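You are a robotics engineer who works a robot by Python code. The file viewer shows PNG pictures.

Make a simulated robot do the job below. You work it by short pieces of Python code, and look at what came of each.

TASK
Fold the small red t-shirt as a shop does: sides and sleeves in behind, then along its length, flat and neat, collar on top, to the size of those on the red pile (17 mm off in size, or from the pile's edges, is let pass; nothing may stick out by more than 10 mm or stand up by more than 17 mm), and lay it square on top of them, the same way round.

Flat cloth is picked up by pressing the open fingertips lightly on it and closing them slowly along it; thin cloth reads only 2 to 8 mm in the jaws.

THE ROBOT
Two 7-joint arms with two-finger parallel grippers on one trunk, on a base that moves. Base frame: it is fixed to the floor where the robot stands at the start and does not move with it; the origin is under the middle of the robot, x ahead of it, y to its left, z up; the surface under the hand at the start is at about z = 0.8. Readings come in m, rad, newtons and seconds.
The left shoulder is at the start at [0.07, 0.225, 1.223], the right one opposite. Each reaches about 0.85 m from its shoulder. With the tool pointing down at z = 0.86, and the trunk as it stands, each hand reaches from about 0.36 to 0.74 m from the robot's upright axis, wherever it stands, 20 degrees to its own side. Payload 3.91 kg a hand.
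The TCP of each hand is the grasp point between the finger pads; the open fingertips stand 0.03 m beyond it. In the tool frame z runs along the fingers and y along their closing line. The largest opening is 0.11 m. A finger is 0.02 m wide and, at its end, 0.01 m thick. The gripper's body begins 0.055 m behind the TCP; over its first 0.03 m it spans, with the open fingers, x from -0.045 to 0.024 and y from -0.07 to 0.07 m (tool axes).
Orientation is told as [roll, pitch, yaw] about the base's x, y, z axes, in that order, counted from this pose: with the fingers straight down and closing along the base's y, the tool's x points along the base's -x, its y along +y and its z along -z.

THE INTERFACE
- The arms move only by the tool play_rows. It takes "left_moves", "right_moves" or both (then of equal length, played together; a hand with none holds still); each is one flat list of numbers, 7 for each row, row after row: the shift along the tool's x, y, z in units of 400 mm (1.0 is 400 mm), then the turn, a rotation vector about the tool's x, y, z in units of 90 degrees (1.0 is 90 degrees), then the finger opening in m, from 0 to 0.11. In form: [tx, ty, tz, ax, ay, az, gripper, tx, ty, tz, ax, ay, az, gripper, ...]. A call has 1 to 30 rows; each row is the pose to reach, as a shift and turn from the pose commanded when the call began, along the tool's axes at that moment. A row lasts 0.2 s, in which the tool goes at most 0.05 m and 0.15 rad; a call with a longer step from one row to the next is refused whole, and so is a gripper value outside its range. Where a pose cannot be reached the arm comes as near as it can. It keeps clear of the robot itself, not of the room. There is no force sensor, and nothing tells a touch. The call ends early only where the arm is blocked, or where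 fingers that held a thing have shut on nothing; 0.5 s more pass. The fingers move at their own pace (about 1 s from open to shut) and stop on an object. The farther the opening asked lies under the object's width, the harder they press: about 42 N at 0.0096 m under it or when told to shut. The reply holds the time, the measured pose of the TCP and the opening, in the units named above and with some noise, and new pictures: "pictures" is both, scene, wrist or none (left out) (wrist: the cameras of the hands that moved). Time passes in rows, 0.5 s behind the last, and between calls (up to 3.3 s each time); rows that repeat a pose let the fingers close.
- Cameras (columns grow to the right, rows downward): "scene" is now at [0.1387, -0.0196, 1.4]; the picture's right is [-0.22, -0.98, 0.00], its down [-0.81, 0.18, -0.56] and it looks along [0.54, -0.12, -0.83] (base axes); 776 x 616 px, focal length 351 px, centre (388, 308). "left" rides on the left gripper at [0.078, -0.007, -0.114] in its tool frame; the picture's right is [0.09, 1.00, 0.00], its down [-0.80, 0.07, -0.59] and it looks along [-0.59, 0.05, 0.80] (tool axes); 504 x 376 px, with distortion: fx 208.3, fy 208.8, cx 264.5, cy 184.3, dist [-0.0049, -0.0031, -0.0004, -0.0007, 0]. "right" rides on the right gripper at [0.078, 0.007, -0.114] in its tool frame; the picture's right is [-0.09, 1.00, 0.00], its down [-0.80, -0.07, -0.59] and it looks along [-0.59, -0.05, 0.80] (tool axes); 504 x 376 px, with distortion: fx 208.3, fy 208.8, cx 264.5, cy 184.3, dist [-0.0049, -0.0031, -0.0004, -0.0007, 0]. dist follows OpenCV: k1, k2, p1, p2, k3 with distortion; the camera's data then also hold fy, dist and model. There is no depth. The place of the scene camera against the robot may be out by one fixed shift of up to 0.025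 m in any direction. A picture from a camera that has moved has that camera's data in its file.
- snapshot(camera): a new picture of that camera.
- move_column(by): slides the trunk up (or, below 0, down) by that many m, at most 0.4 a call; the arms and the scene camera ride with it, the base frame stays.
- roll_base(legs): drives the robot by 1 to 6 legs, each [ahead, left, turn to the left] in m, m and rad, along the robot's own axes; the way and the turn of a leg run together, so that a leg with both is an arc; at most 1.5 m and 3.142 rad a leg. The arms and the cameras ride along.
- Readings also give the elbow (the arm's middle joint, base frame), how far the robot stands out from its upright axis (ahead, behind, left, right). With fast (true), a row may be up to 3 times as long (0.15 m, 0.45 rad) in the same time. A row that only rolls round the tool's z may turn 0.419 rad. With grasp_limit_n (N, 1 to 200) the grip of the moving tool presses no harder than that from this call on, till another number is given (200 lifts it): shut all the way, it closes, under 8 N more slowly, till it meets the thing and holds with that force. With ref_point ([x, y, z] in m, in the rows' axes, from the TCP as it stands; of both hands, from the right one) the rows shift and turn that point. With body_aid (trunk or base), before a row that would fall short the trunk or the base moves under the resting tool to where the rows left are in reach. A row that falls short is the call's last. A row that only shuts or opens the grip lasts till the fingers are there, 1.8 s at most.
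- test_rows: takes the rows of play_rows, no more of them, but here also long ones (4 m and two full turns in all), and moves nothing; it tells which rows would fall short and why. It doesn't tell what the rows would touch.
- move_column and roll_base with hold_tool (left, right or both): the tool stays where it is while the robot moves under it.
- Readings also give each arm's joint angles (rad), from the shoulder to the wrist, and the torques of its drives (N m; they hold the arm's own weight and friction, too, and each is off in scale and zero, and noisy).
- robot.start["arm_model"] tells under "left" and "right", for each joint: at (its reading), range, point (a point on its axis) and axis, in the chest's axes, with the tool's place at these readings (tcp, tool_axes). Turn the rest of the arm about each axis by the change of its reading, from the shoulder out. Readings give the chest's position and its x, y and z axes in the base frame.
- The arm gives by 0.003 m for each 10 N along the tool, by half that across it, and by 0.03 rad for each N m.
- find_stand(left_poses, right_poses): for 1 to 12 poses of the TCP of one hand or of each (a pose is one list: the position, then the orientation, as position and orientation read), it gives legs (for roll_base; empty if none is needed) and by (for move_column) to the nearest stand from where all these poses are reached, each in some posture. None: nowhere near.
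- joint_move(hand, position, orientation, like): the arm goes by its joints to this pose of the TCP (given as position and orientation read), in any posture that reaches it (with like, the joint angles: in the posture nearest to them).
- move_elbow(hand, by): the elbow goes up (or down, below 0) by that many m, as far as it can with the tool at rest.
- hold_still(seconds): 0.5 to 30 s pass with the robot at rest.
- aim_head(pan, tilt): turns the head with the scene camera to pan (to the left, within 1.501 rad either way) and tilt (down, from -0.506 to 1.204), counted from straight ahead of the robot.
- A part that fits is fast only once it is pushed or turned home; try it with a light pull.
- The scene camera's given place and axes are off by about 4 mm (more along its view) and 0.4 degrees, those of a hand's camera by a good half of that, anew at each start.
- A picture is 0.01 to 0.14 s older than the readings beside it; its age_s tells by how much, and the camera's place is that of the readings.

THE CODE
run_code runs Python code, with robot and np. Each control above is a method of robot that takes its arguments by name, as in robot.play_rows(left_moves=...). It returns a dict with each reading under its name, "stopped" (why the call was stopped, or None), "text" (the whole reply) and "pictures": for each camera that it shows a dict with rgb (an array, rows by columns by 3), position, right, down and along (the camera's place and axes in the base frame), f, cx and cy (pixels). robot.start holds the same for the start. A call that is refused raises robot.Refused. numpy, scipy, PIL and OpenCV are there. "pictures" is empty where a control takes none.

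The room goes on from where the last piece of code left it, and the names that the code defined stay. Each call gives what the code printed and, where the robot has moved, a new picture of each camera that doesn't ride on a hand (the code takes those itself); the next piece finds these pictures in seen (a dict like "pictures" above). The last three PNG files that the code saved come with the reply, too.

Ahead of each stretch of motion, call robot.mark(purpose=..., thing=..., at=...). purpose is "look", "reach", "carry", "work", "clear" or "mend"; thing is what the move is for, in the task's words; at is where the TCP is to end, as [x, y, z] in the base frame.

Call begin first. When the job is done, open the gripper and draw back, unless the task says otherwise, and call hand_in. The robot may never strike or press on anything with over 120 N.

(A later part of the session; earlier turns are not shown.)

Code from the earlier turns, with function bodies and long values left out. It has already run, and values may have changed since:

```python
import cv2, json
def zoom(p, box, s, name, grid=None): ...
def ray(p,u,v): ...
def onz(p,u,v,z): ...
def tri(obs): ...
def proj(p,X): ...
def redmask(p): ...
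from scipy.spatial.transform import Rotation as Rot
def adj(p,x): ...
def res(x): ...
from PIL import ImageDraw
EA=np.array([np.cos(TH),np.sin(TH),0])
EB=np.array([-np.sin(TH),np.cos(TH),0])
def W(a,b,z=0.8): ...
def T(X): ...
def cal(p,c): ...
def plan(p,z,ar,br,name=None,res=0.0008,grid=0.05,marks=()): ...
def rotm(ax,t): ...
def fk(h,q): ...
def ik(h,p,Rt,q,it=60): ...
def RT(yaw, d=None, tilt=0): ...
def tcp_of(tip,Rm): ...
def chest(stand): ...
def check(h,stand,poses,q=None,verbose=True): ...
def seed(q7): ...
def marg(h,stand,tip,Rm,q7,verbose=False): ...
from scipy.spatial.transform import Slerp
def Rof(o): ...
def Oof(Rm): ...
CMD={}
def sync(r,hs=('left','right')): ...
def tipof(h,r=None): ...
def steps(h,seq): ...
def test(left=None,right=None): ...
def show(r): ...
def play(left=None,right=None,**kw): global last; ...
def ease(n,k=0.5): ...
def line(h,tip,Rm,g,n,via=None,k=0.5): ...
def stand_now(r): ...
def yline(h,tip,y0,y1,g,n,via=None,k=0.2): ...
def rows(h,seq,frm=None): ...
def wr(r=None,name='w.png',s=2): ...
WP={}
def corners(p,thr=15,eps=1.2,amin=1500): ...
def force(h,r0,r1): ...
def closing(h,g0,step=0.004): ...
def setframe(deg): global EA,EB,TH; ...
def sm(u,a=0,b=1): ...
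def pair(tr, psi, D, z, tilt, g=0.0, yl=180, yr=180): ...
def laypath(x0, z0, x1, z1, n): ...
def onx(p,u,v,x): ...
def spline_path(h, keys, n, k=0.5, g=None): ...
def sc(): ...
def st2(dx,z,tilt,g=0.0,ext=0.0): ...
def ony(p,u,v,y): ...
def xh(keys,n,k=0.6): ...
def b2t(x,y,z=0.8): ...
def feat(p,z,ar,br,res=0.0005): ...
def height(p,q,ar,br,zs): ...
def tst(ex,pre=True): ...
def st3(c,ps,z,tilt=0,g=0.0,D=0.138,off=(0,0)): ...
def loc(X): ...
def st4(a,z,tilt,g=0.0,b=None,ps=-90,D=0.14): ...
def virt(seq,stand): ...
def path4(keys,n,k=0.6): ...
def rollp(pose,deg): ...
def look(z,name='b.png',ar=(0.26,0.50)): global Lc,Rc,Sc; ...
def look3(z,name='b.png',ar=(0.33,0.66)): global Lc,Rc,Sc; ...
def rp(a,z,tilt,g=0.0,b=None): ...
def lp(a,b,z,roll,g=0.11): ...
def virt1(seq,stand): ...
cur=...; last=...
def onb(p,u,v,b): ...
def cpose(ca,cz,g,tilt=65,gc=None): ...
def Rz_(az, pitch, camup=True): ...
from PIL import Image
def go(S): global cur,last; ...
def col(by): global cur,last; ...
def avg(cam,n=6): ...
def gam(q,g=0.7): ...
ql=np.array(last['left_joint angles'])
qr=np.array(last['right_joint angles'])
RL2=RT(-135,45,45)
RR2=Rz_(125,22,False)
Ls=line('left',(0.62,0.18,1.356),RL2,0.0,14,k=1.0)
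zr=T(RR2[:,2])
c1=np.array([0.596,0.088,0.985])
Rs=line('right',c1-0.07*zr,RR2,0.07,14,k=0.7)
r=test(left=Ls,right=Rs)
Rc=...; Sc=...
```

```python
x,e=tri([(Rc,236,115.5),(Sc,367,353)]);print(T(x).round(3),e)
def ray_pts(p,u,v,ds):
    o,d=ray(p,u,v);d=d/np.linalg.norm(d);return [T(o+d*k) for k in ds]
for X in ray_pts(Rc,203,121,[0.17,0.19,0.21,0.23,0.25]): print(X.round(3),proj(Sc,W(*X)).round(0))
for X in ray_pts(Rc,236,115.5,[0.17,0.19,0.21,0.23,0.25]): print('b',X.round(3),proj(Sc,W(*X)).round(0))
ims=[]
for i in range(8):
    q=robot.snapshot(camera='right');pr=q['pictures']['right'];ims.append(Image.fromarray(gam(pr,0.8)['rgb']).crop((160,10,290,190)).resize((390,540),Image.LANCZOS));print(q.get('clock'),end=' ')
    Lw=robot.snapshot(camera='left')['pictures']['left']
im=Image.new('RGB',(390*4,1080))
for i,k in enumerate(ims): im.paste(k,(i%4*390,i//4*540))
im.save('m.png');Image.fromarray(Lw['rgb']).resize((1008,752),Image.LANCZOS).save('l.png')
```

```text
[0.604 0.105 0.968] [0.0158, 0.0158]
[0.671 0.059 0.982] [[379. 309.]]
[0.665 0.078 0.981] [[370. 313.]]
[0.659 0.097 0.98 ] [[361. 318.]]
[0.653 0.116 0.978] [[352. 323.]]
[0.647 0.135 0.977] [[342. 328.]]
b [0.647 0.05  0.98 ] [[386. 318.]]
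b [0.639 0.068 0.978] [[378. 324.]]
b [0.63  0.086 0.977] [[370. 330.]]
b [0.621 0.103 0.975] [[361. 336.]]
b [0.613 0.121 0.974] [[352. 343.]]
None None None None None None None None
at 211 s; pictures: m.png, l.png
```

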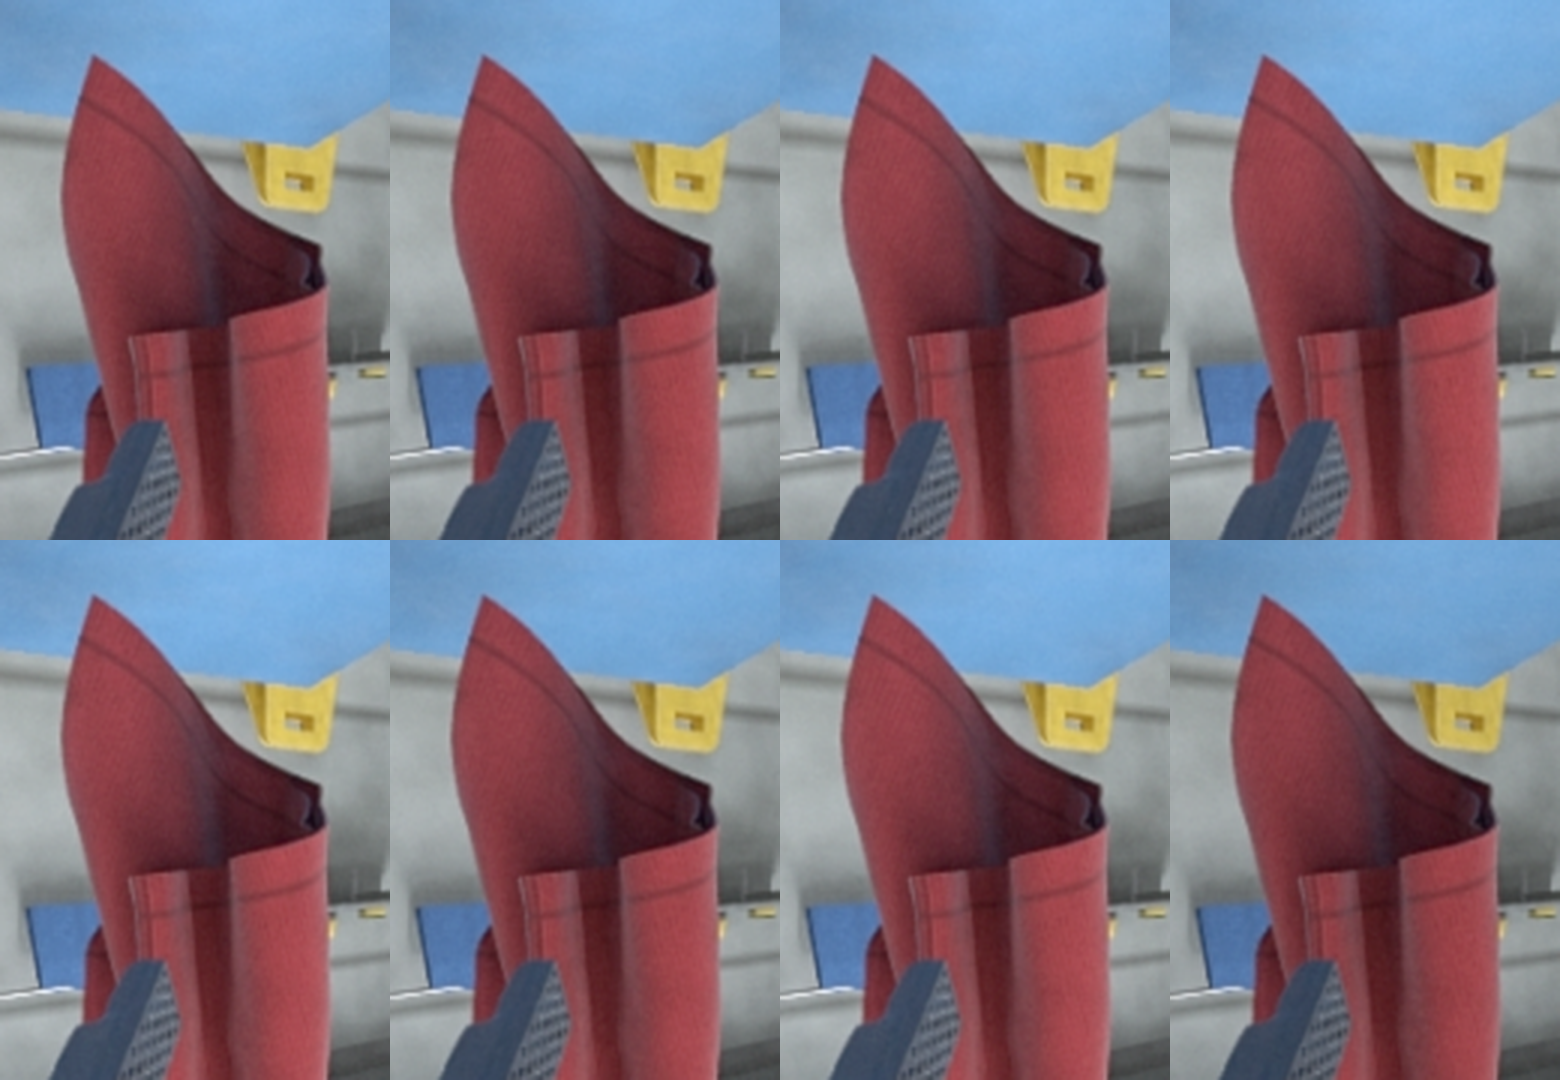

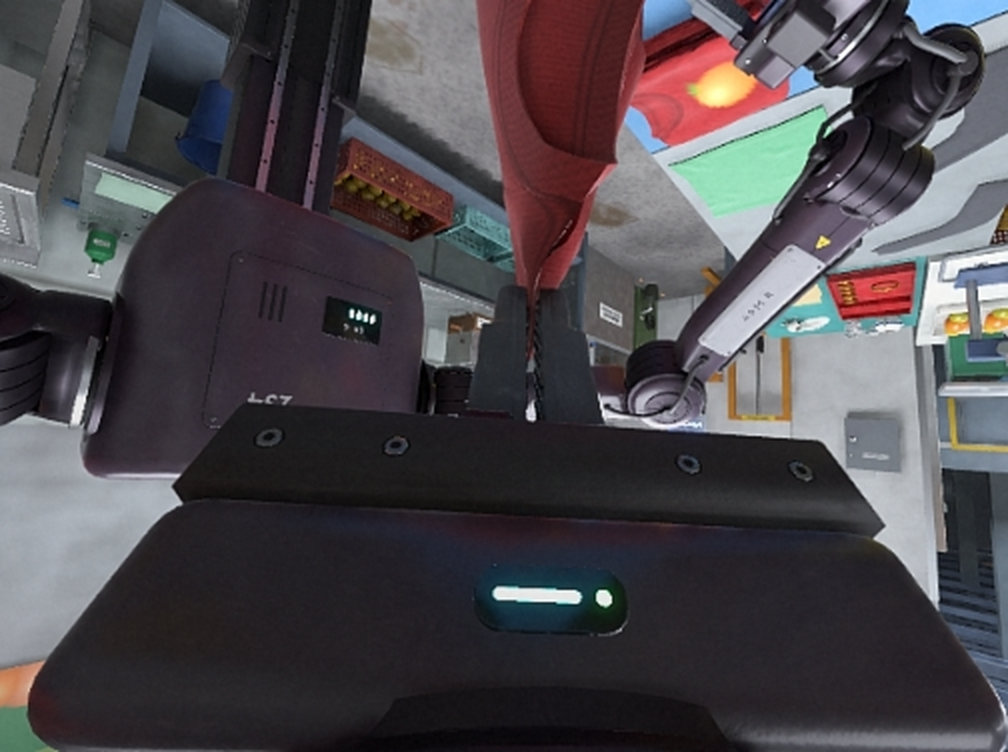

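```python
print(T(onz(Sc,368,350,0.968)),T(onz(Sc,331,387,0.926)))
ql=np.array(last['left_joint angles']);qr=np.array(last['right_joint angles'])
for yaw,tl_,a in[(-165,45,0.57),(-170,40,0.57),(-180,40,0.56),(-180,30,0.57),(-190,30,0.56)]:
    check('left',cur,[(str((yaw,tl_,a)),np.array([a,0.17,1.356]),RT(yaw,yaw+180,tl_))],ql.copy())
for az,pt in[(140,25),(150,25),(150,35),(160,35),(145,30)]:
    R_=Rz_(az,pt,False)
    check('right',cur,[(str((az,pt)),np.array([0.55,0.10,0.99])-0.07*T(R_[:,2]),R_),('in',np.array([0.55,0.10,0.99])+0.02*T(R_[:,2]),R_)],qr.copy())
```

```text
[0.5944 0.0955 0.968 ] [0.5547 0.175  0.926 ]
l (-165, 45, 0.57) err 0.000 0.00 q [ 2.31  0.28 -2.37  1.34  0.42  1.85  1.35] marg 0.15 j6 elb [0.45 0.43 1.56]
l (-170, 40, 0.57) err 0.000 0.00 q [ 2.31  0.24 -2.37  1.31  0.67  1.89  1.52] marg 0.12 j6 elb [0.45 0.42 1.56]
l (-180, 40, 0.56) err 0.000 0.00 q [ 2.35  0.18 -2.4   1.32  0.57  1.93  1.27] marg 0.08 j6 elb [0.44 0.4  1.57]
l (-180, 30, 0.57) err 0.005 0.01 q [ 2.65 -0.05 -2.57  1.41 -0.38  1.75  0.18] marg 0.00 j3 elb [0.37 0.33 1.63]
l (-190, 30, 0.56) err 0.014 0.04 q [ 2.7  -0.11 -2.57  1.44 -0.29  1.77  0.1 ] marg 0.00 j3 elb [0.36 0.32 1.64]
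r (140, 25) err 0.000 0.00 q [ 1.53  0.26 -2.4   0.95 -0.74  1.55  0.08] marg 0.17 j3 elb [ 0.52 -0.15  1.35]
r in err 0.000 0.00 q [ 1.36  0.31 -2.07  1.07 -1.06  1.21 -0.08] marg 0.41 j5 elb [ 0.51 -0.16  1.31]
r (150, 25) err 0.000 0.00 q [ 1.3   0.22 -2.36  0.65  0.86  1.86  1.51] marg 0.15 j6 elb [ 0.5  -0.14  1.28]
r in err 0.000 0.00 q [ 1.19  0.14 -2.48  0.68  1.45  1.7   2.02] marg 0.01 j5 elb [ 0.5  -0.12  1.25]
r (150, 35) err 0.000 0.00 q [ 1.64  0.11 -2.47  0.96 -0.94  1.49 -0.14] marg 0.10 j3 elb [ 0.52 -0.11  1.38]
r in err 0.000 0.00 q [ 1.46  0.21 -2.14  1.09 -1.13  1.11 -0.18] marg 0.33 j5 elb [ 0.52 -0.14  1.33]
r (160, 35) err 0.031 0.08 q [ 1.67 -0.01 -2.57  0.92 -0.56  1.61  0.07] marg 0.00 j3 elb [ 0.52 -0.08  1.39]
r in err 0.000 0.00 q [ 1.51  0.02 -2.37  0.97 -1.14  1.31 -0.34] marg 0.19 j3 elb [ 0.52 -0.08  1.34]
r (145, 30) err 0.000 0.00 q [ 1.59  0.18 -2.44  0.95 -0.84  1.53 -0.02] marg 0.12 j3 elb [ 0.52 -0.13  1.37]
r in err 0.000 0.00 q [ 1.41  0.26 -2.12  1.08 -1.1   1.17 -0.13] marg 0.37 j5 elb [ 0.51 -0.15  1.32]
at 211 s; pictures: none, as the robot has not moved
```

```python
RL2=RT(-168,12,42);RR2=Rz_(143,30,False)
Ls=line('left',(0.565,0.17,1.356),RL2,0.0,12,k=1.0)
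zr=T(RR2[:,2]);c1=np.array([0.557,0.104,0.992])
Rs=line('right',c1-0.06*zr,RR2,0.075,12,k=0.7,via=(0.63,0.03,1.02))
robot.mark(purpose='mend',thing='small red t-shirt',at=[float(v) for v in tcp_of(W(*(c1+0.02*zr)),RR2)])
r=test(left=Ls,right=Rs)
if 'every row' in r['text']:
    play(left=Ls,right=Rs)
```

```text
{'left': (12, (np.float64(0.0071), 0.075)), 'right': (12, (np.float64(0.0084), 0.04))}
every row is in reach
t 214.2 stopped None chest [0.1916, 0.0687, 1.3744]
left tip [0.5644 0.1707 1.3573] cmd [0.565 0.17  1.356] rot err [-0.    -0.     0.004] gap 0.0032 
   q [2.541, 0.04, -2.522, 1.372, -0.552, 1.85, 0.244] tau [13.73, 4.17, 4.36, -9.01, 0.18, 0.75, -0.02]
right tip [0.5984 0.0724 1.0228] cmd [0.5985 0.0727 1.022 ] rot err [ 0.007 -0.002 -0.002] gap 0.0751 
   q [1.634, 0.286, -2.45, 1.11, -0.407, 1.44, 0.393] tau [14.73, 0.43, 4.02, -1.32, 0.33, 0.65, -0.01]
at 214 s; pictures: scene
```

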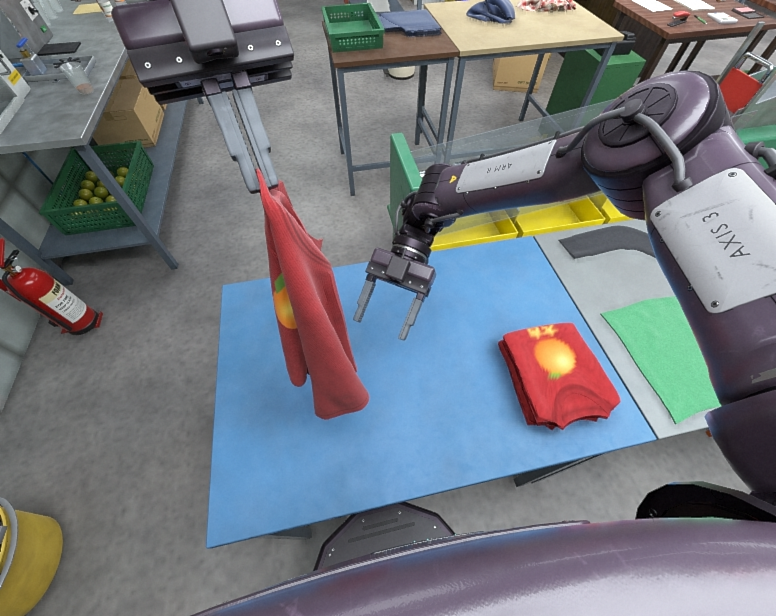

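```python
Rc=avg('right',2);Sc=avg('scene',2)
zoom(gam(Sc,0.8),(260,270,460,470),5,'z.png',grid=10)
zoom(gam(Rc,0.8),(150,0,370,220),5,'r.png',grid=10)
```

```text
at 215 s; pictures: z.png, r.png
```

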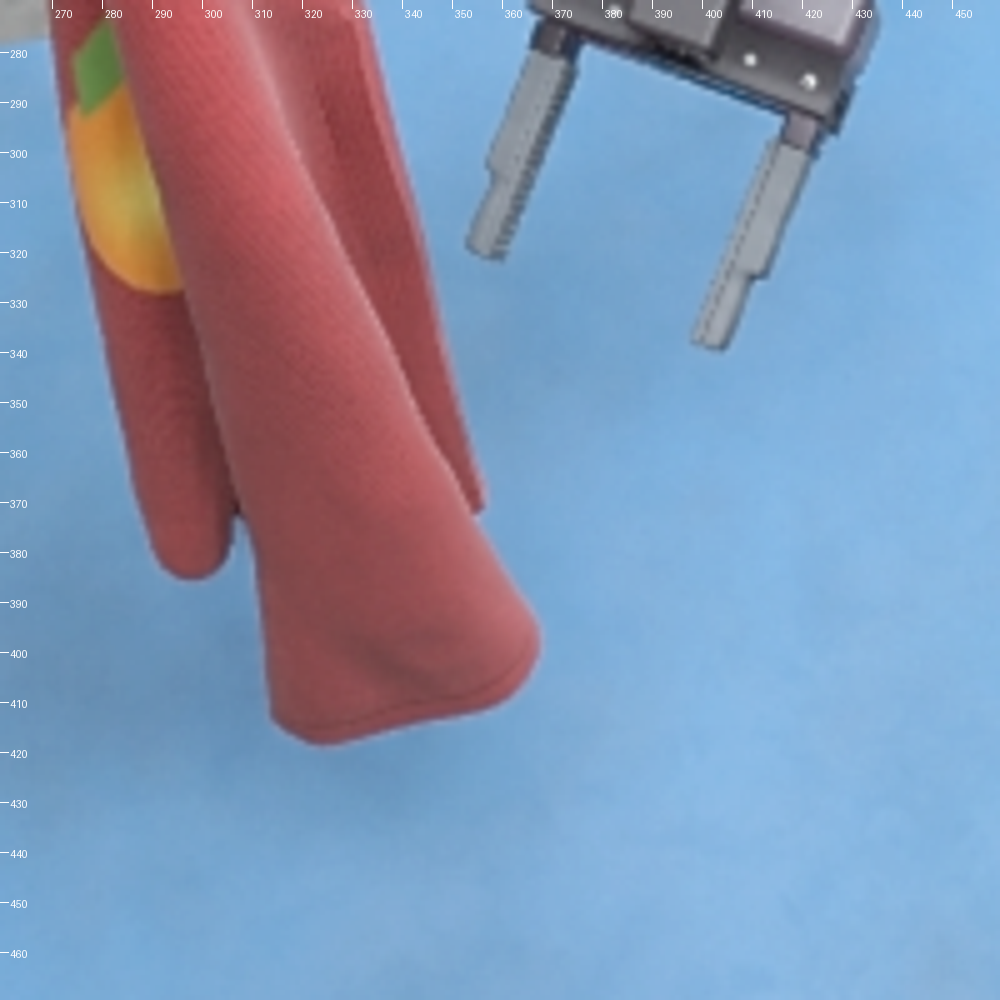

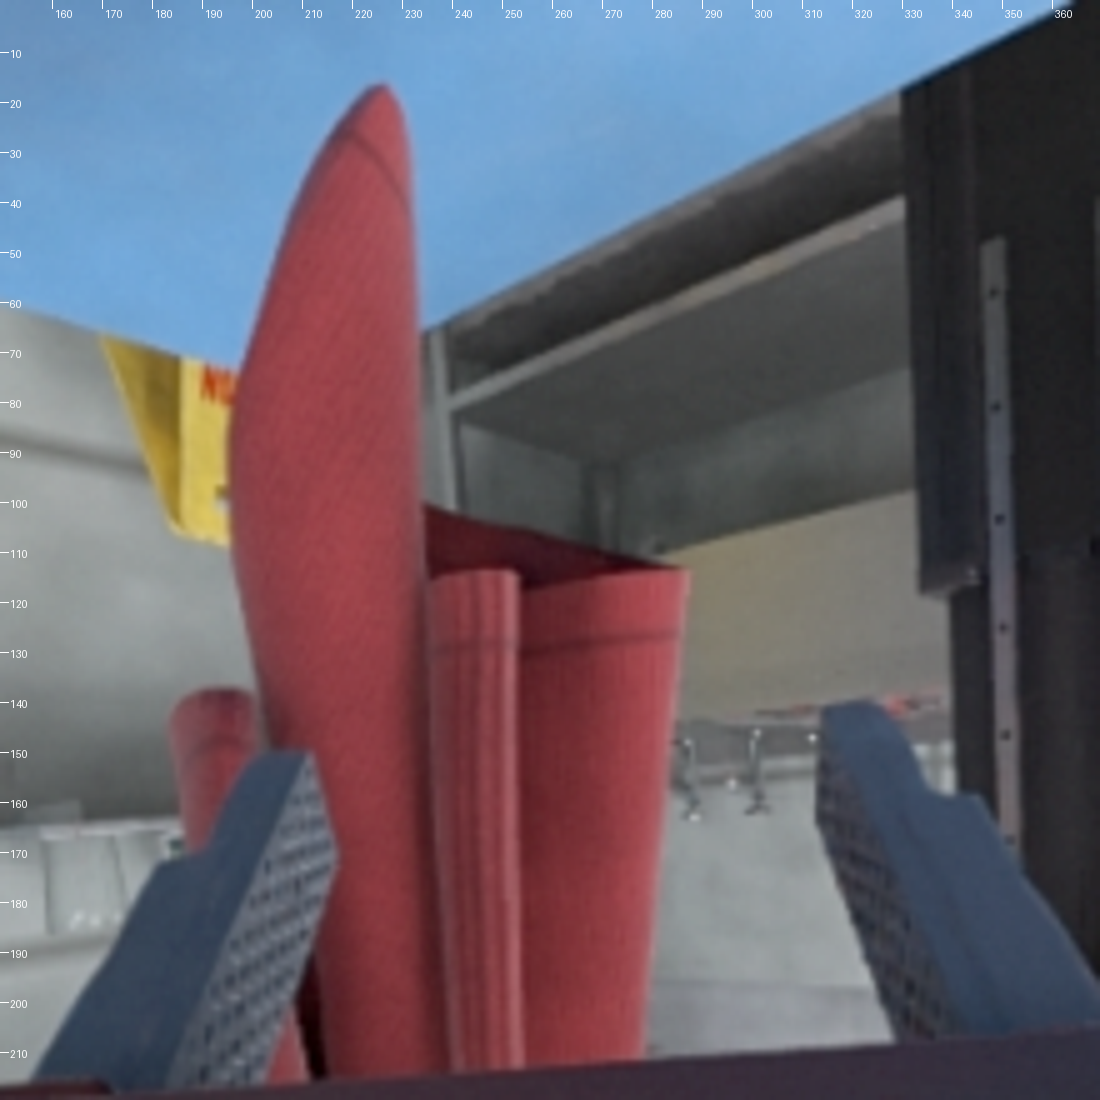

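```python
x,e=tri([(Rc,246,114),(Sc,355,372)]);c1=T(x);print(c1.round(4),e)
x,e=tri([(Rc,287,113),(Sc,366,402)]);print('bend',T(x).round(4),e)
for X in ray_pts(Rc,226,16,[0.17,0.2,0.22,0.24,0.26]): print('c2',X.round(3),np.linalg.norm(X-tipof('left')).round(3),proj(Sc,W(*X)).round(0))
for X in ray_pts(Rc,233,130,[0.2,0.22,0.24,0.26]): print('panel',X.round(3),proj(Sc,W(*X)).round(0))
zr,yr,xr=T(RR2[:,2]),T(RR2[:,1]),T(RR2[:,0]);t0=tipof('right');print(zr,yr,xr)
d=c1-t0;print('corner in tool',d@xr,d@yr,d@zr)
```

```text
[0.555  0.1275 0.9744] [0.0021, 0.0021]
bend [0.4972 0.1157 0.9697] [0.001, 0.001]
c2 [0.627 0.072 0.934] 0.437 [[377. 341.]]
c2 [0.61  0.09  0.918] 0.447 [[370. 354.]]
c2 [0.598 0.103 0.907] 0.455 [[366. 363.]]
c2 [0.587 0.115 0.897] 0.463 [[361. 372.]]
c2 [0.575 0.127 0.886] 0.472 [[356. 380.]]
panel [0.592 0.114 0.996] [[357. 346.]]
panel [0.578 0.128 0.993] [[351. 355.]]
panel [0.565 0.143 0.99 ] [[344. 364.]]
panel [0.551 0.157 0.988] [[337. 374.]]
[-0.6916  0.5212 -0.5   ] [-0.6018 -0.7986 -0.    ] [ 0.3993 -0.3009 -0.866 ]
corner in tool 0.007368600013604861 -0.01754203699447131 0.08240888493960434
at 215 s; pictures: none, as the robot has not moved
```

```python
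tg=c1+[0,0,0.021]+0.023*zr+0.009*yr
Rs=line('right',tg,RR2,0.05,7,via=tg-0.05*zr,k=0.7)
Rs+=[(tg+0.003*yr,RR2,0.035),(tg+0.005*yr,RR2,0.02),(tg+0.007*yr,RR2,0.0),(tg+0.007*yr,RR2,0.0)]
r=test(right=Rs)
if 'every row' in r['text']:
    play(right=Rs)
    Rc=avg('right',2);Sc=avg('scene',2)
    zoom(gam(Sc,0.8),(260,270,460,470),5,'z.png',grid=10)
    zoom(gam(Rc,0.8),(150,0,370,220),5,'r.png',grid=10)
```

```text
{'right': (11, (np.float64(0.019), 0.0))}
every row is in reach
t 216.8 stopped None chest [0.1912, 0.069, 1.3744]
left tip [0.5642 0.1707 1.3572] cmd [0.565 0.17  1.356] rot err [-0.    -0.     0.004] gap 0.0032 
   q [2.541, 0.04, -2.522, 1.37, -0.552, 1.852, 0.244] tau [13.63, 4.16, 4.1, -9.49, 0.2, 0.75, -0.03]
right tip [0.5289 0.1261 0.9849] cmd [0.5295 0.1267 0.9839] rot err [-0.001 -0.003 -0.001] gap 0.0024 
   q [1.559, 0.309, -2.34, 1.319, -0.429, 1.173, 0.435] tau [12.86, -0.19, 4.56, -0.35, 0.59, 0.83, -0.03]
at 217 s; pictures: scene, z.png, r.png
```

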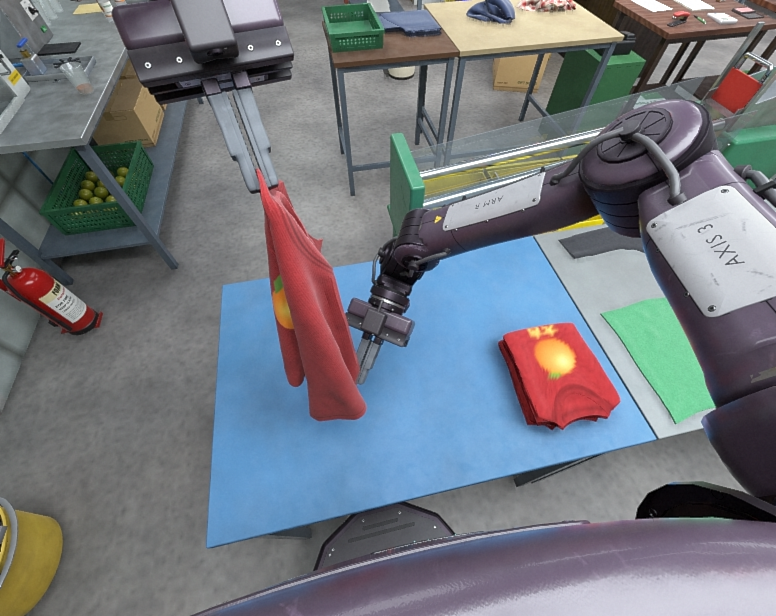

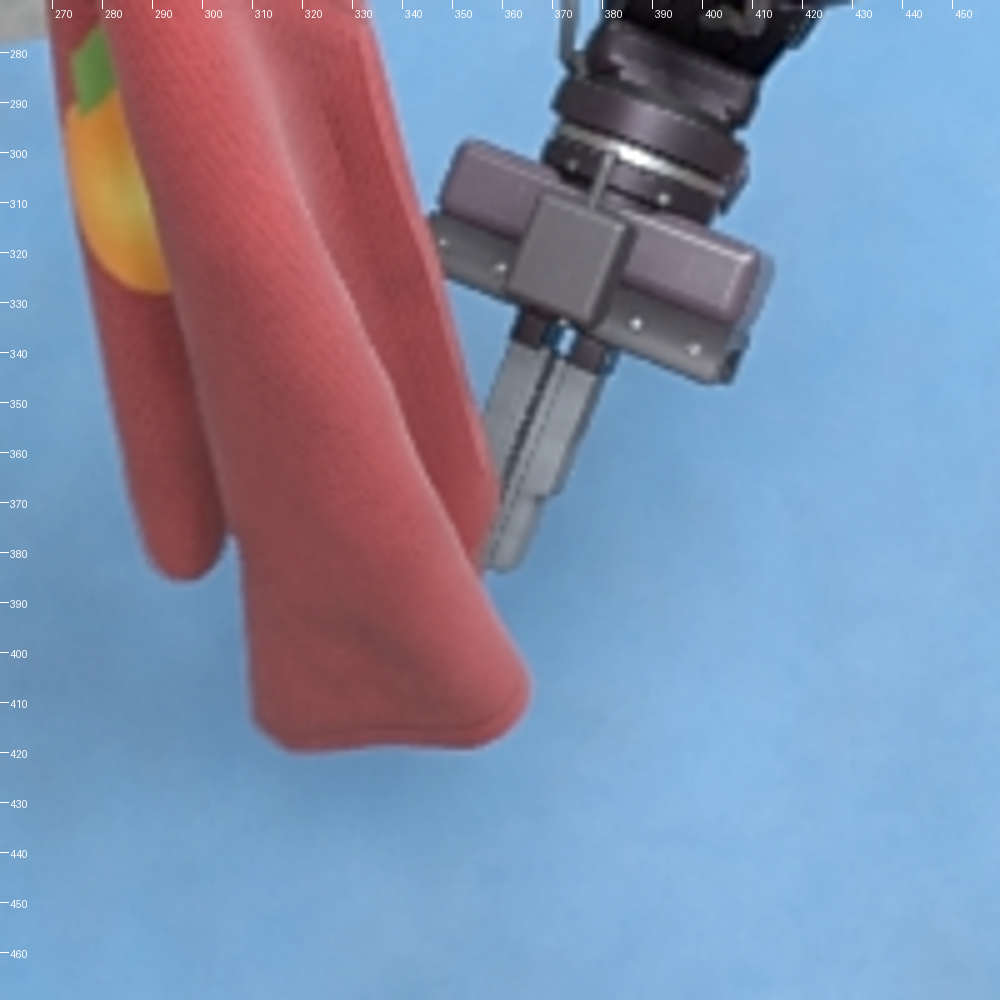

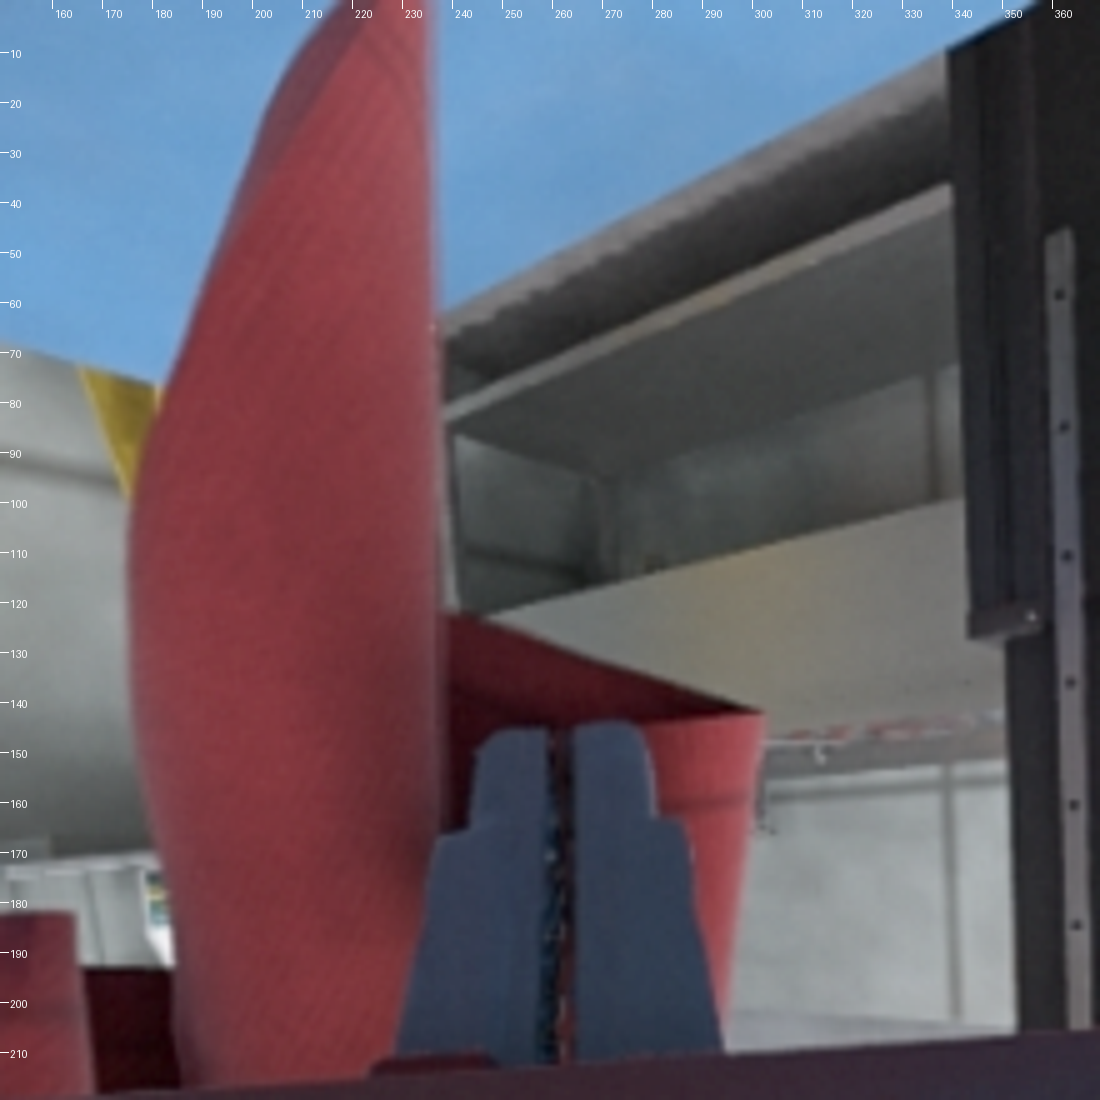

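```python
ql=np.array(last['left_joint angles']);qr=np.array(last['right_joint angles'])
def RLn(yaw,out,fw,side):
    # lean outward (to own side) by out, then lean away from the robot by fw
    return Rot.from_rotvec(EB*np.radians(fw)).as_matrix()@RT(yaw,90*side,out+1e-9)
S2=(cur[0],cur[1],cur[2],1.20)
for out in(25,40):
  print('out',out)
  check('left',S2,[(str(k),np.array([k[0],0.30,k[1]]),RLn(-90,out,k[2],1)) for k in[(0.52,1.21,0),(0.45,1.21,10),(0.42,1.21,15),(0.6,1.05,10),(0.75,0.92,0),(0.85,0.815,-10),(0.88,0.815,-20)]],np.array([1.9,.8,-1.5,1.65,-1.1,.73,1.2]))
  check('right',S2,[(str(k),np.array([k[0],-0.08,k[1]]),RLn(90,out-15,k[2],-1)) for k in[(0.52,1.21,0),(0.45,1.21,10),(0.42,1.21,15),(0.6,1.05,10),(0.75,0.92,0),(0.85,0.815,-10),(0.88,0.815,-20)]],np.array([1.9,.8,-1.9,1.65,-1.1,.73,0.7]))
```

```text
out 25
l (0.52, 1.21, 0) err 0.000 0.00 q [ 2.78  0.98 -2.06  1.99 -1.37  1.04  1.15] marg 0.09 j5 elb [0.29 0.6  1.37]
l (0.45, 1.21, 10) err 0.000 0.00 q [ 2.97  1.   -2.18  2.12 -1.37  1.25  1.25] marg 0.00 j1 elb [0.26 0.6  1.37]
l (0.42, 1.21, 15) err 0.000 0.00 q [ 2.97  1.03 -2.15  2.16 -1.43  1.33  1.27] marg 0.00 j1 elb [0.26 0.61 1.36]
l (0.6, 1.05, 10) err 0.000 0.00 q [ 2.22  0.88 -2.05  1.79 -1.24  0.8   1.02] marg 0.23 j5 elb [0.39 0.58 1.32]
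l (0.75, 0.92, 0) err 0.000 0.00 q [ 1.73  0.62 -1.9   1.2  -1.12  0.56  0.68] marg 0.34 j5 elb [0.47 0.52 1.23]
l (0.85, 0.815, -10) err 0.000 0.00 q [ 1.43  0.24 -1.9   0.45 -0.95  0.63  0.37] marg 0.41 j4 elb [0.51 0.41 1.15]
l (0.88, 0.815, -20) err 0.000 0.00 q [ 1.36  0.31 -1.66  0.52 -0.89  0.38  0.23] marg 0.49 j4 elb [0.51 0.43 1.14]
r (0.52, 1.21, 0) err 0.012 0.03 q [ 2.97  0.75 -2.36  1.94 -1.47  1.08  0.9 ] marg 0.00 j1 elb [ 0.28 -0.28  1.42]
r (0.45, 1.21, 10) err 0.046 0.16 q [ 2.97  0.73 -2.43  2.06 -1.47  1.29  0.86] marg 0.00 j1 elb [ 0.28 -0.28  1.43]
r (0.42, 1.21, 15) err 0.057 0.23 q [ 2.97  0.7  -2.48  2.12 -1.47  1.4   0.83] marg 0.00 j1 elb [ 0.28 -0.27  1.43]
r (0.6, 1.05, 10) err 0.000 0.00 q [ 2.4   0.73 -2.29  1.76 -1.33  0.8   0.91] marg 0.13 j5 elb [ 0.39 -0.28  1.37]
r (0.75, 0.92, 0) err 0.000 0.00 q [ 1.84  0.56 -2.05  1.2  -1.22  0.48  0.67] marg 0.24 j5 elb [ 0.48 -0.23  1.26]
r (0.85, 0.815, -10) err 0.000 0.00 q [ 1.46  0.26 -1.87  0.48 -1.09  0.35  0.32] marg 0.37 j5 elb [ 0.52 -0.15  1.16]
r (0.88, 0.815, -20) err 0.000 0.00 q [ 1.38  0.37 -1.62  0.63 -0.98  0.07  0.24] marg 0.48 j5 elb [ 0.5  -0.18  1.15]
out 40
l (0.52, 1.21, 0) err 0.000 0.00 q [ 2.53  1.23 -1.82  2.04 -1.32  1.01  1.18] marg 0.15 j5 elb [0.29 0.64 1.29]
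l (0.45, 1.21, 10) err 0.000 0.00 q [ 2.64  1.32 -1.83  2.17 -1.38  1.18  1.33] marg 0.09 j5 elb [0.27 0.65 1.28]
l (0.42, 1.21, 15) err 0.000 0.00 q [ 2.67  1.36 -1.83  2.23 -1.4   1.26  1.4 ] marg 0.06 j5 elb [0.26 0.65 1.27]
l (0.6, 1.05, 10) err 0.000 0.00 q [ 2.02  1.09 -1.87  1.81 -1.16  0.82  0.99] marg 0.30 j5 elb [0.36 0.62 1.26]
l (0.75, 0.92, 0) err 0.000 0.00 q [ 1.6   0.72 -1.79  1.16 -1.03  0.71  0.6 ] marg 0.44 j5 elb [0.46 0.54 1.2 ]
l (0.85, 0.815, -10) err 0.000 0.00 q [ 1.37  0.27 -2.06  0.38 -0.61  1.01  0.56] marg 0.35 j4 elb [0.51 0.43 1.13]
l (0.88, 0.815, -20) err 0.000 0.00 q [ 1.34  0.28 -1.98  0.37 -0.51  0.91  0.48] marg 0.33 j4 elb [0.5  0.43 1.13]
r (0.52, 1.21, 0) err 0.000 0.00 q [ 2.97  1.   -2.31  1.95 -1.46  1.08  0.92] marg 0.00 j1 elb [ 0.27 -0.33  1.37]
r (0.45, 1.21, 10) err 0.034 0.11 q [ 2.97  1.03 -2.36  2.07 -1.47  1.25  0.94] marg 0.00 j1 elb [ 0.27 -0.34  1.36]
r (0.42, 1.21, 15) err 0.045 0.16 q [ 2.97  1.04 -2.38  2.13 -1.47  1.34  0.95] marg 0.00 j1 elb [ 0.27 -0.34  1.36]
r (0.6, 1.05, 10) err 0.000 0.00 q [ 2.3   0.96 -2.17  1.76 -1.31  0.83  0.86] marg 0.16 j5 elb [ 0.37 -0.33  1.32]
r (0.75, 0.92, 0) err 0.000 0.00 q [ 1.74  0.7  -1.94  1.17 -1.15  0.6   0.57] marg 0.31 j5 elb [ 0.46 -0.27  1.24]
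r (0.85, 0.815, -10) err 0.000 0.00 q [ 1.43  0.3  -1.98  0.42 -0.93  0.73  0.34] marg 0.38 j4 elb [ 0.51 -0.16  1.15]
r (0.88, 0.815, -20) err 0.000 0.00 q [ 1.37  0.37 -1.72  0.48 -0.88  0.48  0.19] marg 0.44 j4 elb [ 0.5  -0.18  1.14]
at 217 s; pictures: none, as the robot has not moved
```

```python
for ch in(1.374,1.31):
  S2=(cur[0],cur[1],cur[2],ch);print('chest',ch)
  K=[(0.50,1.21,0,40),(0.45,1.21,0,45),(0.45,1.21,10,45),(0.6,1.05,5,30),(0.75,0.92,-10,15),(0.82,0.82,-25,10),(0.85,0.82,-30,10),(0.87,0.82,-35,10)]
  check('left',S2,[(str(k),np.array([k[0],0.30,k[1]]),RLn(-90,k[3]+5,k[2],1)) for k in K],np.array([1.9,.8,-1.5,1.65,-1.1,.73,1.2]))
  check('right',S2,[(str(k),np.array([k[0],-0.08,k[1]]),RLn(90,k[3]-5,k[2],-1)) for k in K],np.array([1.9,.8,-1.9,1.65,-1.1,.73,0.7]))
```

```text
chest 1.374
l (0.5, 1.21, 0, 40) err 0.000 0.00 q [ 1.63  1.56 -1.42  2.31 -1.08  0.66  1.01] marg 0.20 j4 elb [0.24 0.66 1.38]
l (0.45, 1.21, 0, 45) err 0.000 0.00 q [ 1.59  1.78 -1.43  2.47 -0.98  0.74  0.99] marg 0.05 j4 elb [0.18 0.66 1.38]
l (0.45, 1.21, 10, 45) err 0.000 0.00 q [ 1.47  1.68 -1.33  2.38 -1.04  0.82  1.08] marg 0.13 j4 elb [0.21 0.66 1.38]
l (0.6, 1.05, 5, 30) err 0.000 0.00 q [ 1.41  1.08 -1.62  1.79 -1.06  0.41  0.77] marg 0.41 j5 elb [0.38 0.62 1.35]
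l (0.75, 0.92, -10, 15) err 0.000 0.00 q [ 1.22  0.63 -1.6   1.15 -0.93  0.07  0.45] marg 0.53 j5 elb [0.46 0.52 1.29]
l (0.82, 0.82, -25, 10) err 0.000 0.00 q [ 0.99  0.37 -1.5   0.69 -0.58 -0.04  0.12] marg 0.65 j4 elb [0.46 0.45 1.22]
l (0.85, 0.82, -30, 10) err 0.000 0.00 q [ 0.97  0.27 -1.43  0.51 -0.5  -0.01 -0.01] marg 0.48 j4 elb [0.47 0.42 1.21]
l (0.87, 0.82, -35, 10) err 0.000 0.00 q [ 0.96  0.21 -1.43  0.39 -0.4   0.04 -0.06] marg 0.36 j4 elb [0.47 0.4  1.21]
r (0.5, 1.21, 0, 40) err 0.000 0.00 q [ 1.89  1.55 -1.57  2.26 -1.34  0.65  0.9 ] marg 0.12 j5 elb [ 0.25 -0.39  1.38]
r (0.45, 1.21, 0, 45) err 0.000 0.00 q [ 1.37  1.81 -1.09  2.42 -1.18  0.77  0.89] marg 0.09 j4 elb [ 0.17 -0.39  1.39]
r (0.45, 1.21, 10, 45) err 0.000 0.00 q [ 0.76  1.74 -0.55  2.33 -1.2   0.86  0.96] marg 0.19 j4 elb [ 0.21 -0.39  1.42]
r (0.6, 1.05, 5, 30) err 0.000 0.00 q [ 1.59  1.1  -1.78  1.79 -1.16  0.36  0.74] marg 0.30 j5 elb [ 0.38 -0.35  1.37]
r (0.75, 0.92, -10, 15) err 0.000 0.00 q [ 1.27  0.66 -1.66  1.18 -1.   -0.04  0.48] marg 0.47 j5 elb [ 0.46 -0.26  1.3 ]
r (0.82, 0.82, -25, 10) err 0.000 0.00 q [ 1.    0.43 -1.52  0.76 -0.61 -0.21  0.15] marg 0.72 j4 elb [ 0.46 -0.19  1.22]
r (0.85, 0.82, -30, 10) err 0.000 0.00 q [ 0.96  0.35 -1.42  0.61 -0.51 -0.21  0.01] marg 0.58 j4 elb [ 0.46 -0.17  1.21]
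r (0.87, 0.82, -35, 10) err 0.000 0.00 q [ 0.93  0.31 -1.36  0.53 -0.4  -0.19 -0.09] marg 0.50 j4 elb [ 0.46 -0.16  1.2 ]
chest 1.31
l (0.5, 1.21, 0, 40) err 0.000 0.00 q [ 1.85  1.51 -1.41  2.28 -1.18  0.8   1.12] marg 0.23 j4 elb [0.25 0.66 1.32]
l (0.45, 1.21, 0, 45) err 0.000 0.00 q [ 1.75  1.75 -1.31  2.45 -1.06  0.9   1.15] marg 0.06 j4 elb [0.18 0.66 1.31]
l (0.45, 1.21, 10, 45) err 0.000 0.00 q [ 1.61  1.65 -1.2   2.37 -1.12  0.96  1.23] marg 0.14 j4 elb [0.21 0.66 1.32]
l (0.6, 1.05, 5, 30) err 0.000 0.00 q [ 1.64  1.11 -1.7   1.86 -1.11  0.5   0.87] marg 0.35 j5 elb [0.37 0.62 1.32]
l (0.75, 0.92, -10, 15) err 0.000 0.00 q [ 1.38  0.69 -1.66  1.29 -0.99  0.12  0.57] marg 0.47 j5 elb [0.46 0.54 1.26]
l (0.82, 0.82, -25, 10) err 0.000 0.00 q [ 1.1   0.51 -1.53  0.97 -0.68 -0.12  0.25] marg 0.79 j5 elb [0.46 0.49 1.19]
l (0.85, 0.82, -30, 10) err 0.000 0.00 q [ 1.04  0.46 -1.42  0.86 -0.61 -0.14  0.11] marg 0.83 j4 elb [0.46 0.48 1.17]
l (0.87, 0.82, -35, 10) err 0.000 0.00 q [ 1.    0.43 -1.36  0.81 -0.52 -0.15  0.  ] marg 0.78 j4 elb [0.46 0.47 1.16]
r (0.5, 1.21, 0, 40) err 0.000 0.00 q [ 2.52  1.48 -2.    2.22 -1.43  0.8   0.96] marg 0.04 j5 elb [ 0.26 -0.39  1.34]
r (0.45, 1.21, 0, 45) err 0.000 0.00 q [ 0.98  1.89 -0.53  2.4  -1.11  0.98  1.02] marg 0.12 j4 elb [ 0.16 -0.38  1.37]
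r (0.45, 1.21, 10, 45) err 0.000 0.00 q [ 0.52  1.99 -0.22  2.32 -0.97  1.1   1.11] marg 0.19 j4 elb [ 0.18 -0.37  1.42]
r (0.6, 1.05, 5, 30) err 0.000 0.00 q [-0.74  2.26  0.46  1.91 -0.69  0.67  1.03] marg 0.30 j2 elb [ 0.37 -0.31  1.45]
r (0.75, 0.92, -10, 15) err 0.056 0.11 q [-1.15  2.57  0.57  1.45 -0.5   0.34  1.03] marg 0.00 j1 elb [ 0.47 -0.24  1.4 ]
r (0.82, 0.82, -25, 10) err 0.221 0.35 q [-1.15  2.57  0.46  1.34 -0.22 -0.02  1.09] marg 0.00 j1 elb [ 0.46 -0.24  1.4 ]
r (0.85, 0.82, -30, 10) err 0.246 0.38 q [-1.15  2.57  0.46  1.3  -0.16 -0.08  1.08] marg 0.00 j1 elb [ 0.46 -0.24  1.4 ]
r (0.87, 0.82, -35, 10) err 0.265 0.40 q [-1.15  2.57  0.44  1.29 -0.1  -0.16  1.07] marg 0.00 j1 elb [ 0.46 -0.25  1.4 ]
at 217 s; pictures: none, as the robot has not moved
```

```python
n=22;u=ease(n,0.7);v=ease(n,0.5)
tl0,tr0=tipof('left'),tipof('right');tl1=np.array([0.495,0.30,1.225]);d0=tr0-tl0;d1=np.array([0,-0.378,0])
RLh,RRh=RLn(-90,40,4,1),RLn(90,33,4,-1)
sl=Slerp([0,1],Rot.from_matrix([CMD['left'][1],RLh]));sr=Slerp([0,1],Rot.from_matrix([CMD['right'][1],RRh]))
Ls=[];Rs=[]
for a_,b_ in zip(u,v):
    tl=tl0+(tl1-tl0)*np.array([a_,a_,a_**1.6]);d=d0*(1-a_)+d1*a_;d*=(0.374+0.004*a_-0.012*np.sin(np.pi*a_))/np.linalg.norm(d)
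    Ls.append((tl,sl(min(b_,1)).as_matrix(),0.0));Rs.append((tl+d,sr(min(b_,1)).as_matrix(),0.0))
print(min(max(l[0][2]-0.49,r_[0][2]-0.31) for l,r_ in zip(Ls,Rs)))
robot.mark(purpose='mend',thing='small red t-shirt',at=[float(v) for v in tcp_of(W(*Rs[-1][0]),RRh)])
r=test(left=Ls,right=Rs)
if 'every row' in r['text']:
    play(left=Ls,right=Rs);wr();Sc=sc()
    zoom(gam(Sc,0.8),(120,180,620,580),2,'z.png',grid=20)
```

```text
0.8080178914233322
{'left': (22, (np.float64(0.0142), 0.079)), 'right': (22, (np.float64(0.0297), 0.059))}
every row is in reach
t 222.6 stopped None chest [0.1888, 0.0705, 1.3734]
left tip [0.4942 0.3008 1.2261] cmd [0.495 0.3   1.225] rot err [-0.002 -0.001 -0.005] gap 0.0032 
   q [2.419, 1.45, -2.128, 2.29, -1.134, 0.737, 1.101] tau [6.93, -6.59, 9.67, -2.23, 0.55, 0.19, 0.06]
right tip [ 0.4939 -0.0788  1.2251] cmd [ 0.495 -0.078  1.225] rot err [ 0.004 -0.001  0.004] gap 0.0024 
   q [2.204, 1.484, -1.822, 2.243, -1.407, 0.717, 0.955] tau [5.49, -6.07, 5.13, -1.17, 0.56, 0.18, -0.02]
at 223 s; pictures: scene, w.png, z.png
```

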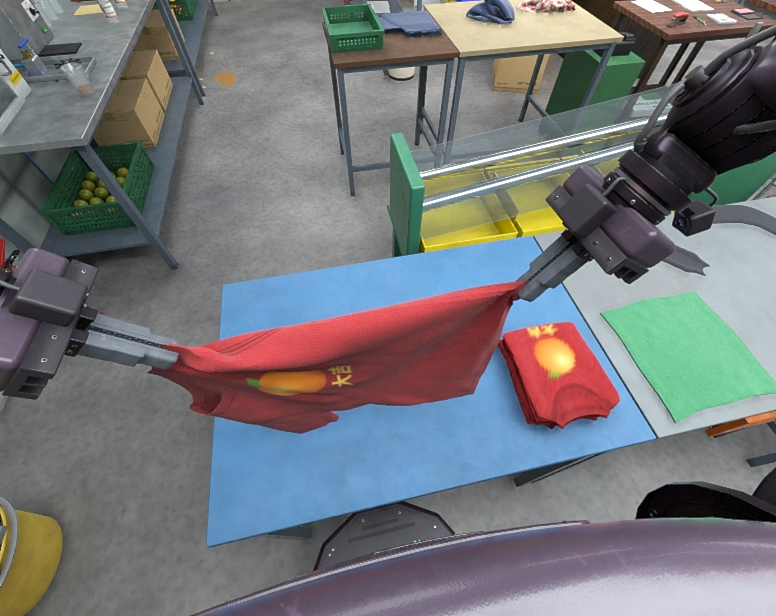

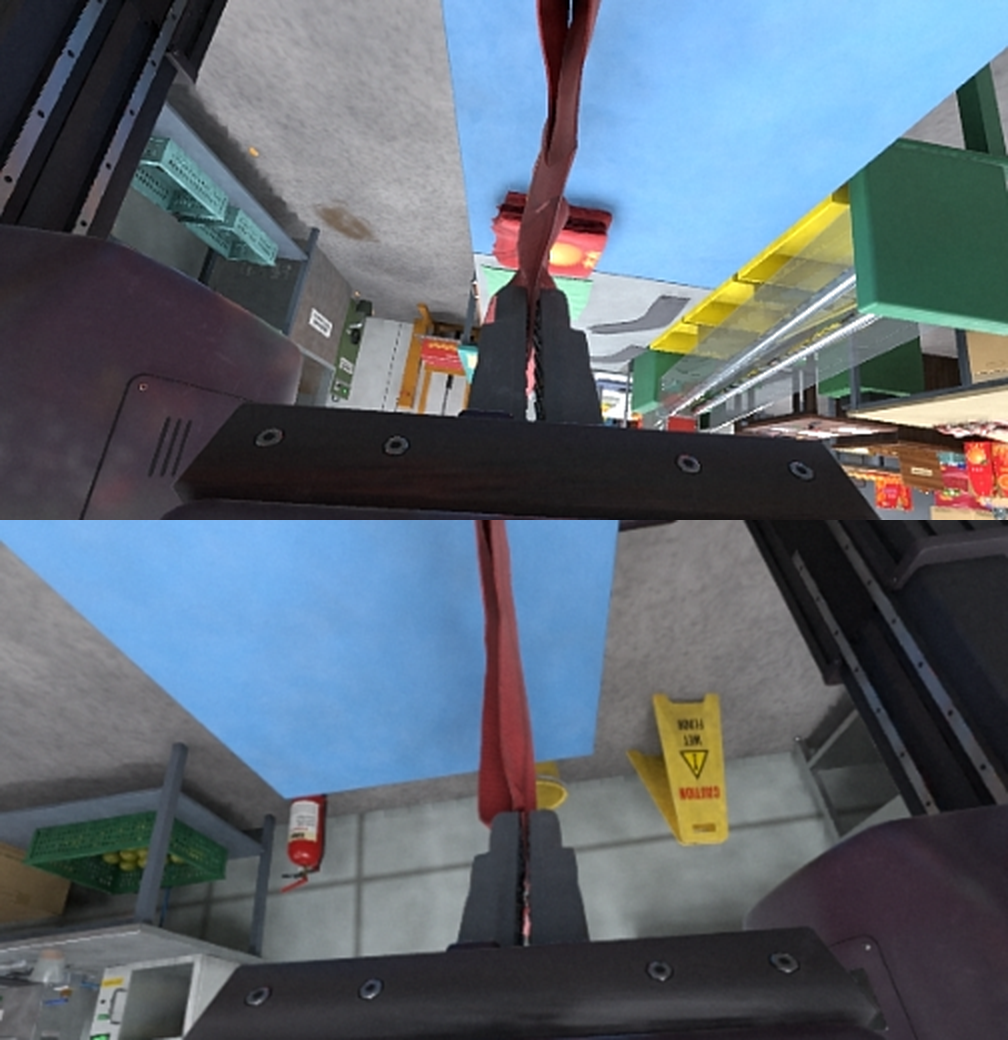

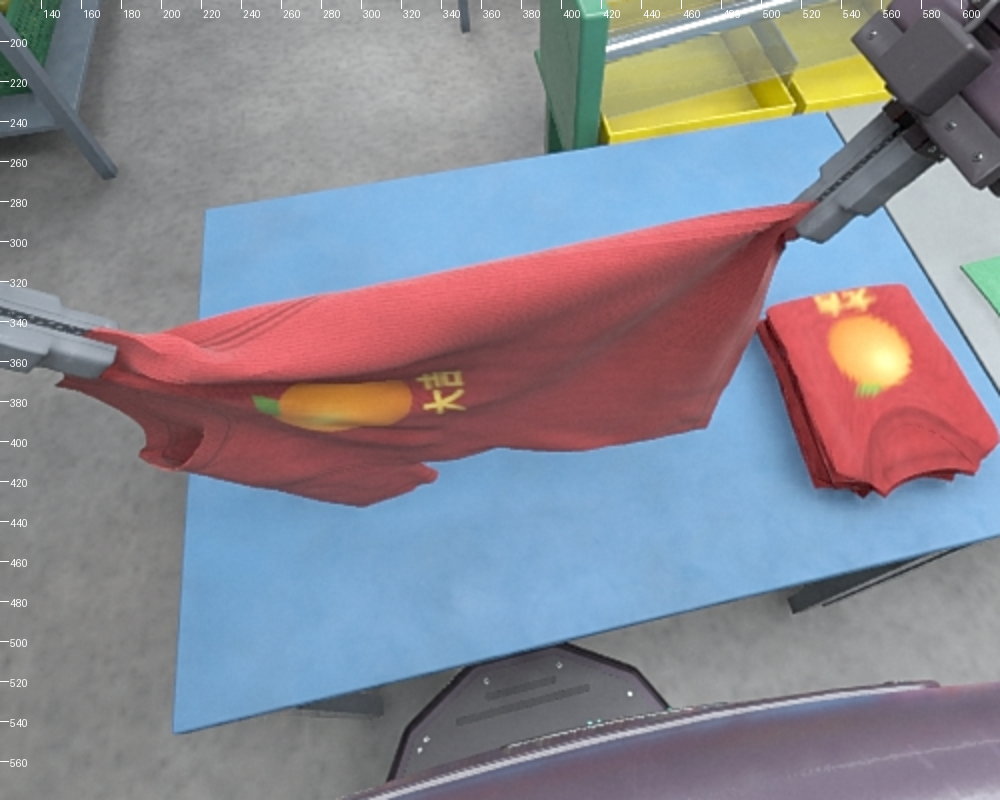

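```python
def front(p,a,br,zr,name=None,res=0.0008,grid=0.05):
    z=np.arange(zr[1],zr[0],-res);b=np.arange(br[1],br[0],-res);Z,B=np.meshgrid(z,b,indexing='ij')
    X=a*EA+B[...,None]*EB+Z[...,None]*np.array([0,0,1.]);uv=proj(p,X.reshape(-1,3)).reshape(Z.shape+(2,)).astype(np.float32)
    im=Image.fromarray(cv2.remap(p['rgb'].astype(np.uint8),uv[...,0],uv[...,1],cv2.INTER_CUBIC));d=ImageDraw.Draw(im,'RGBA')
    for g in np.arange(np.ceil(zr[0]/grid)*grid,zr[1],grid):
        y=(zr[1]-g)/res;d.line([(0,y),(im.width,y)],fill=(255,255,255,70));d.text((2,y),'%.2f'%g,fill='white')
    for g in np.arange(np.ceil(br[0]/grid)*grid,br[1],grid):
        x=(br[1]-g)/res;d.line([(x,0),(x,im.height)],fill=(255,255,255,70));d.text((x+2,2),'%.2f'%g,fill='white')
    if name: im.save(name)
    return im
Sc=avg('scene',3);front(gam(Sc,0.8),0.495,(-0.15,0.42),(0.76,1.28),'f.png',res=0.0006)
wr();ims=[Image.fromarray(WP[c]['rgb']) for c in('left','right')]
```

```text
at 223 s; pictures: f.png, w.png
```

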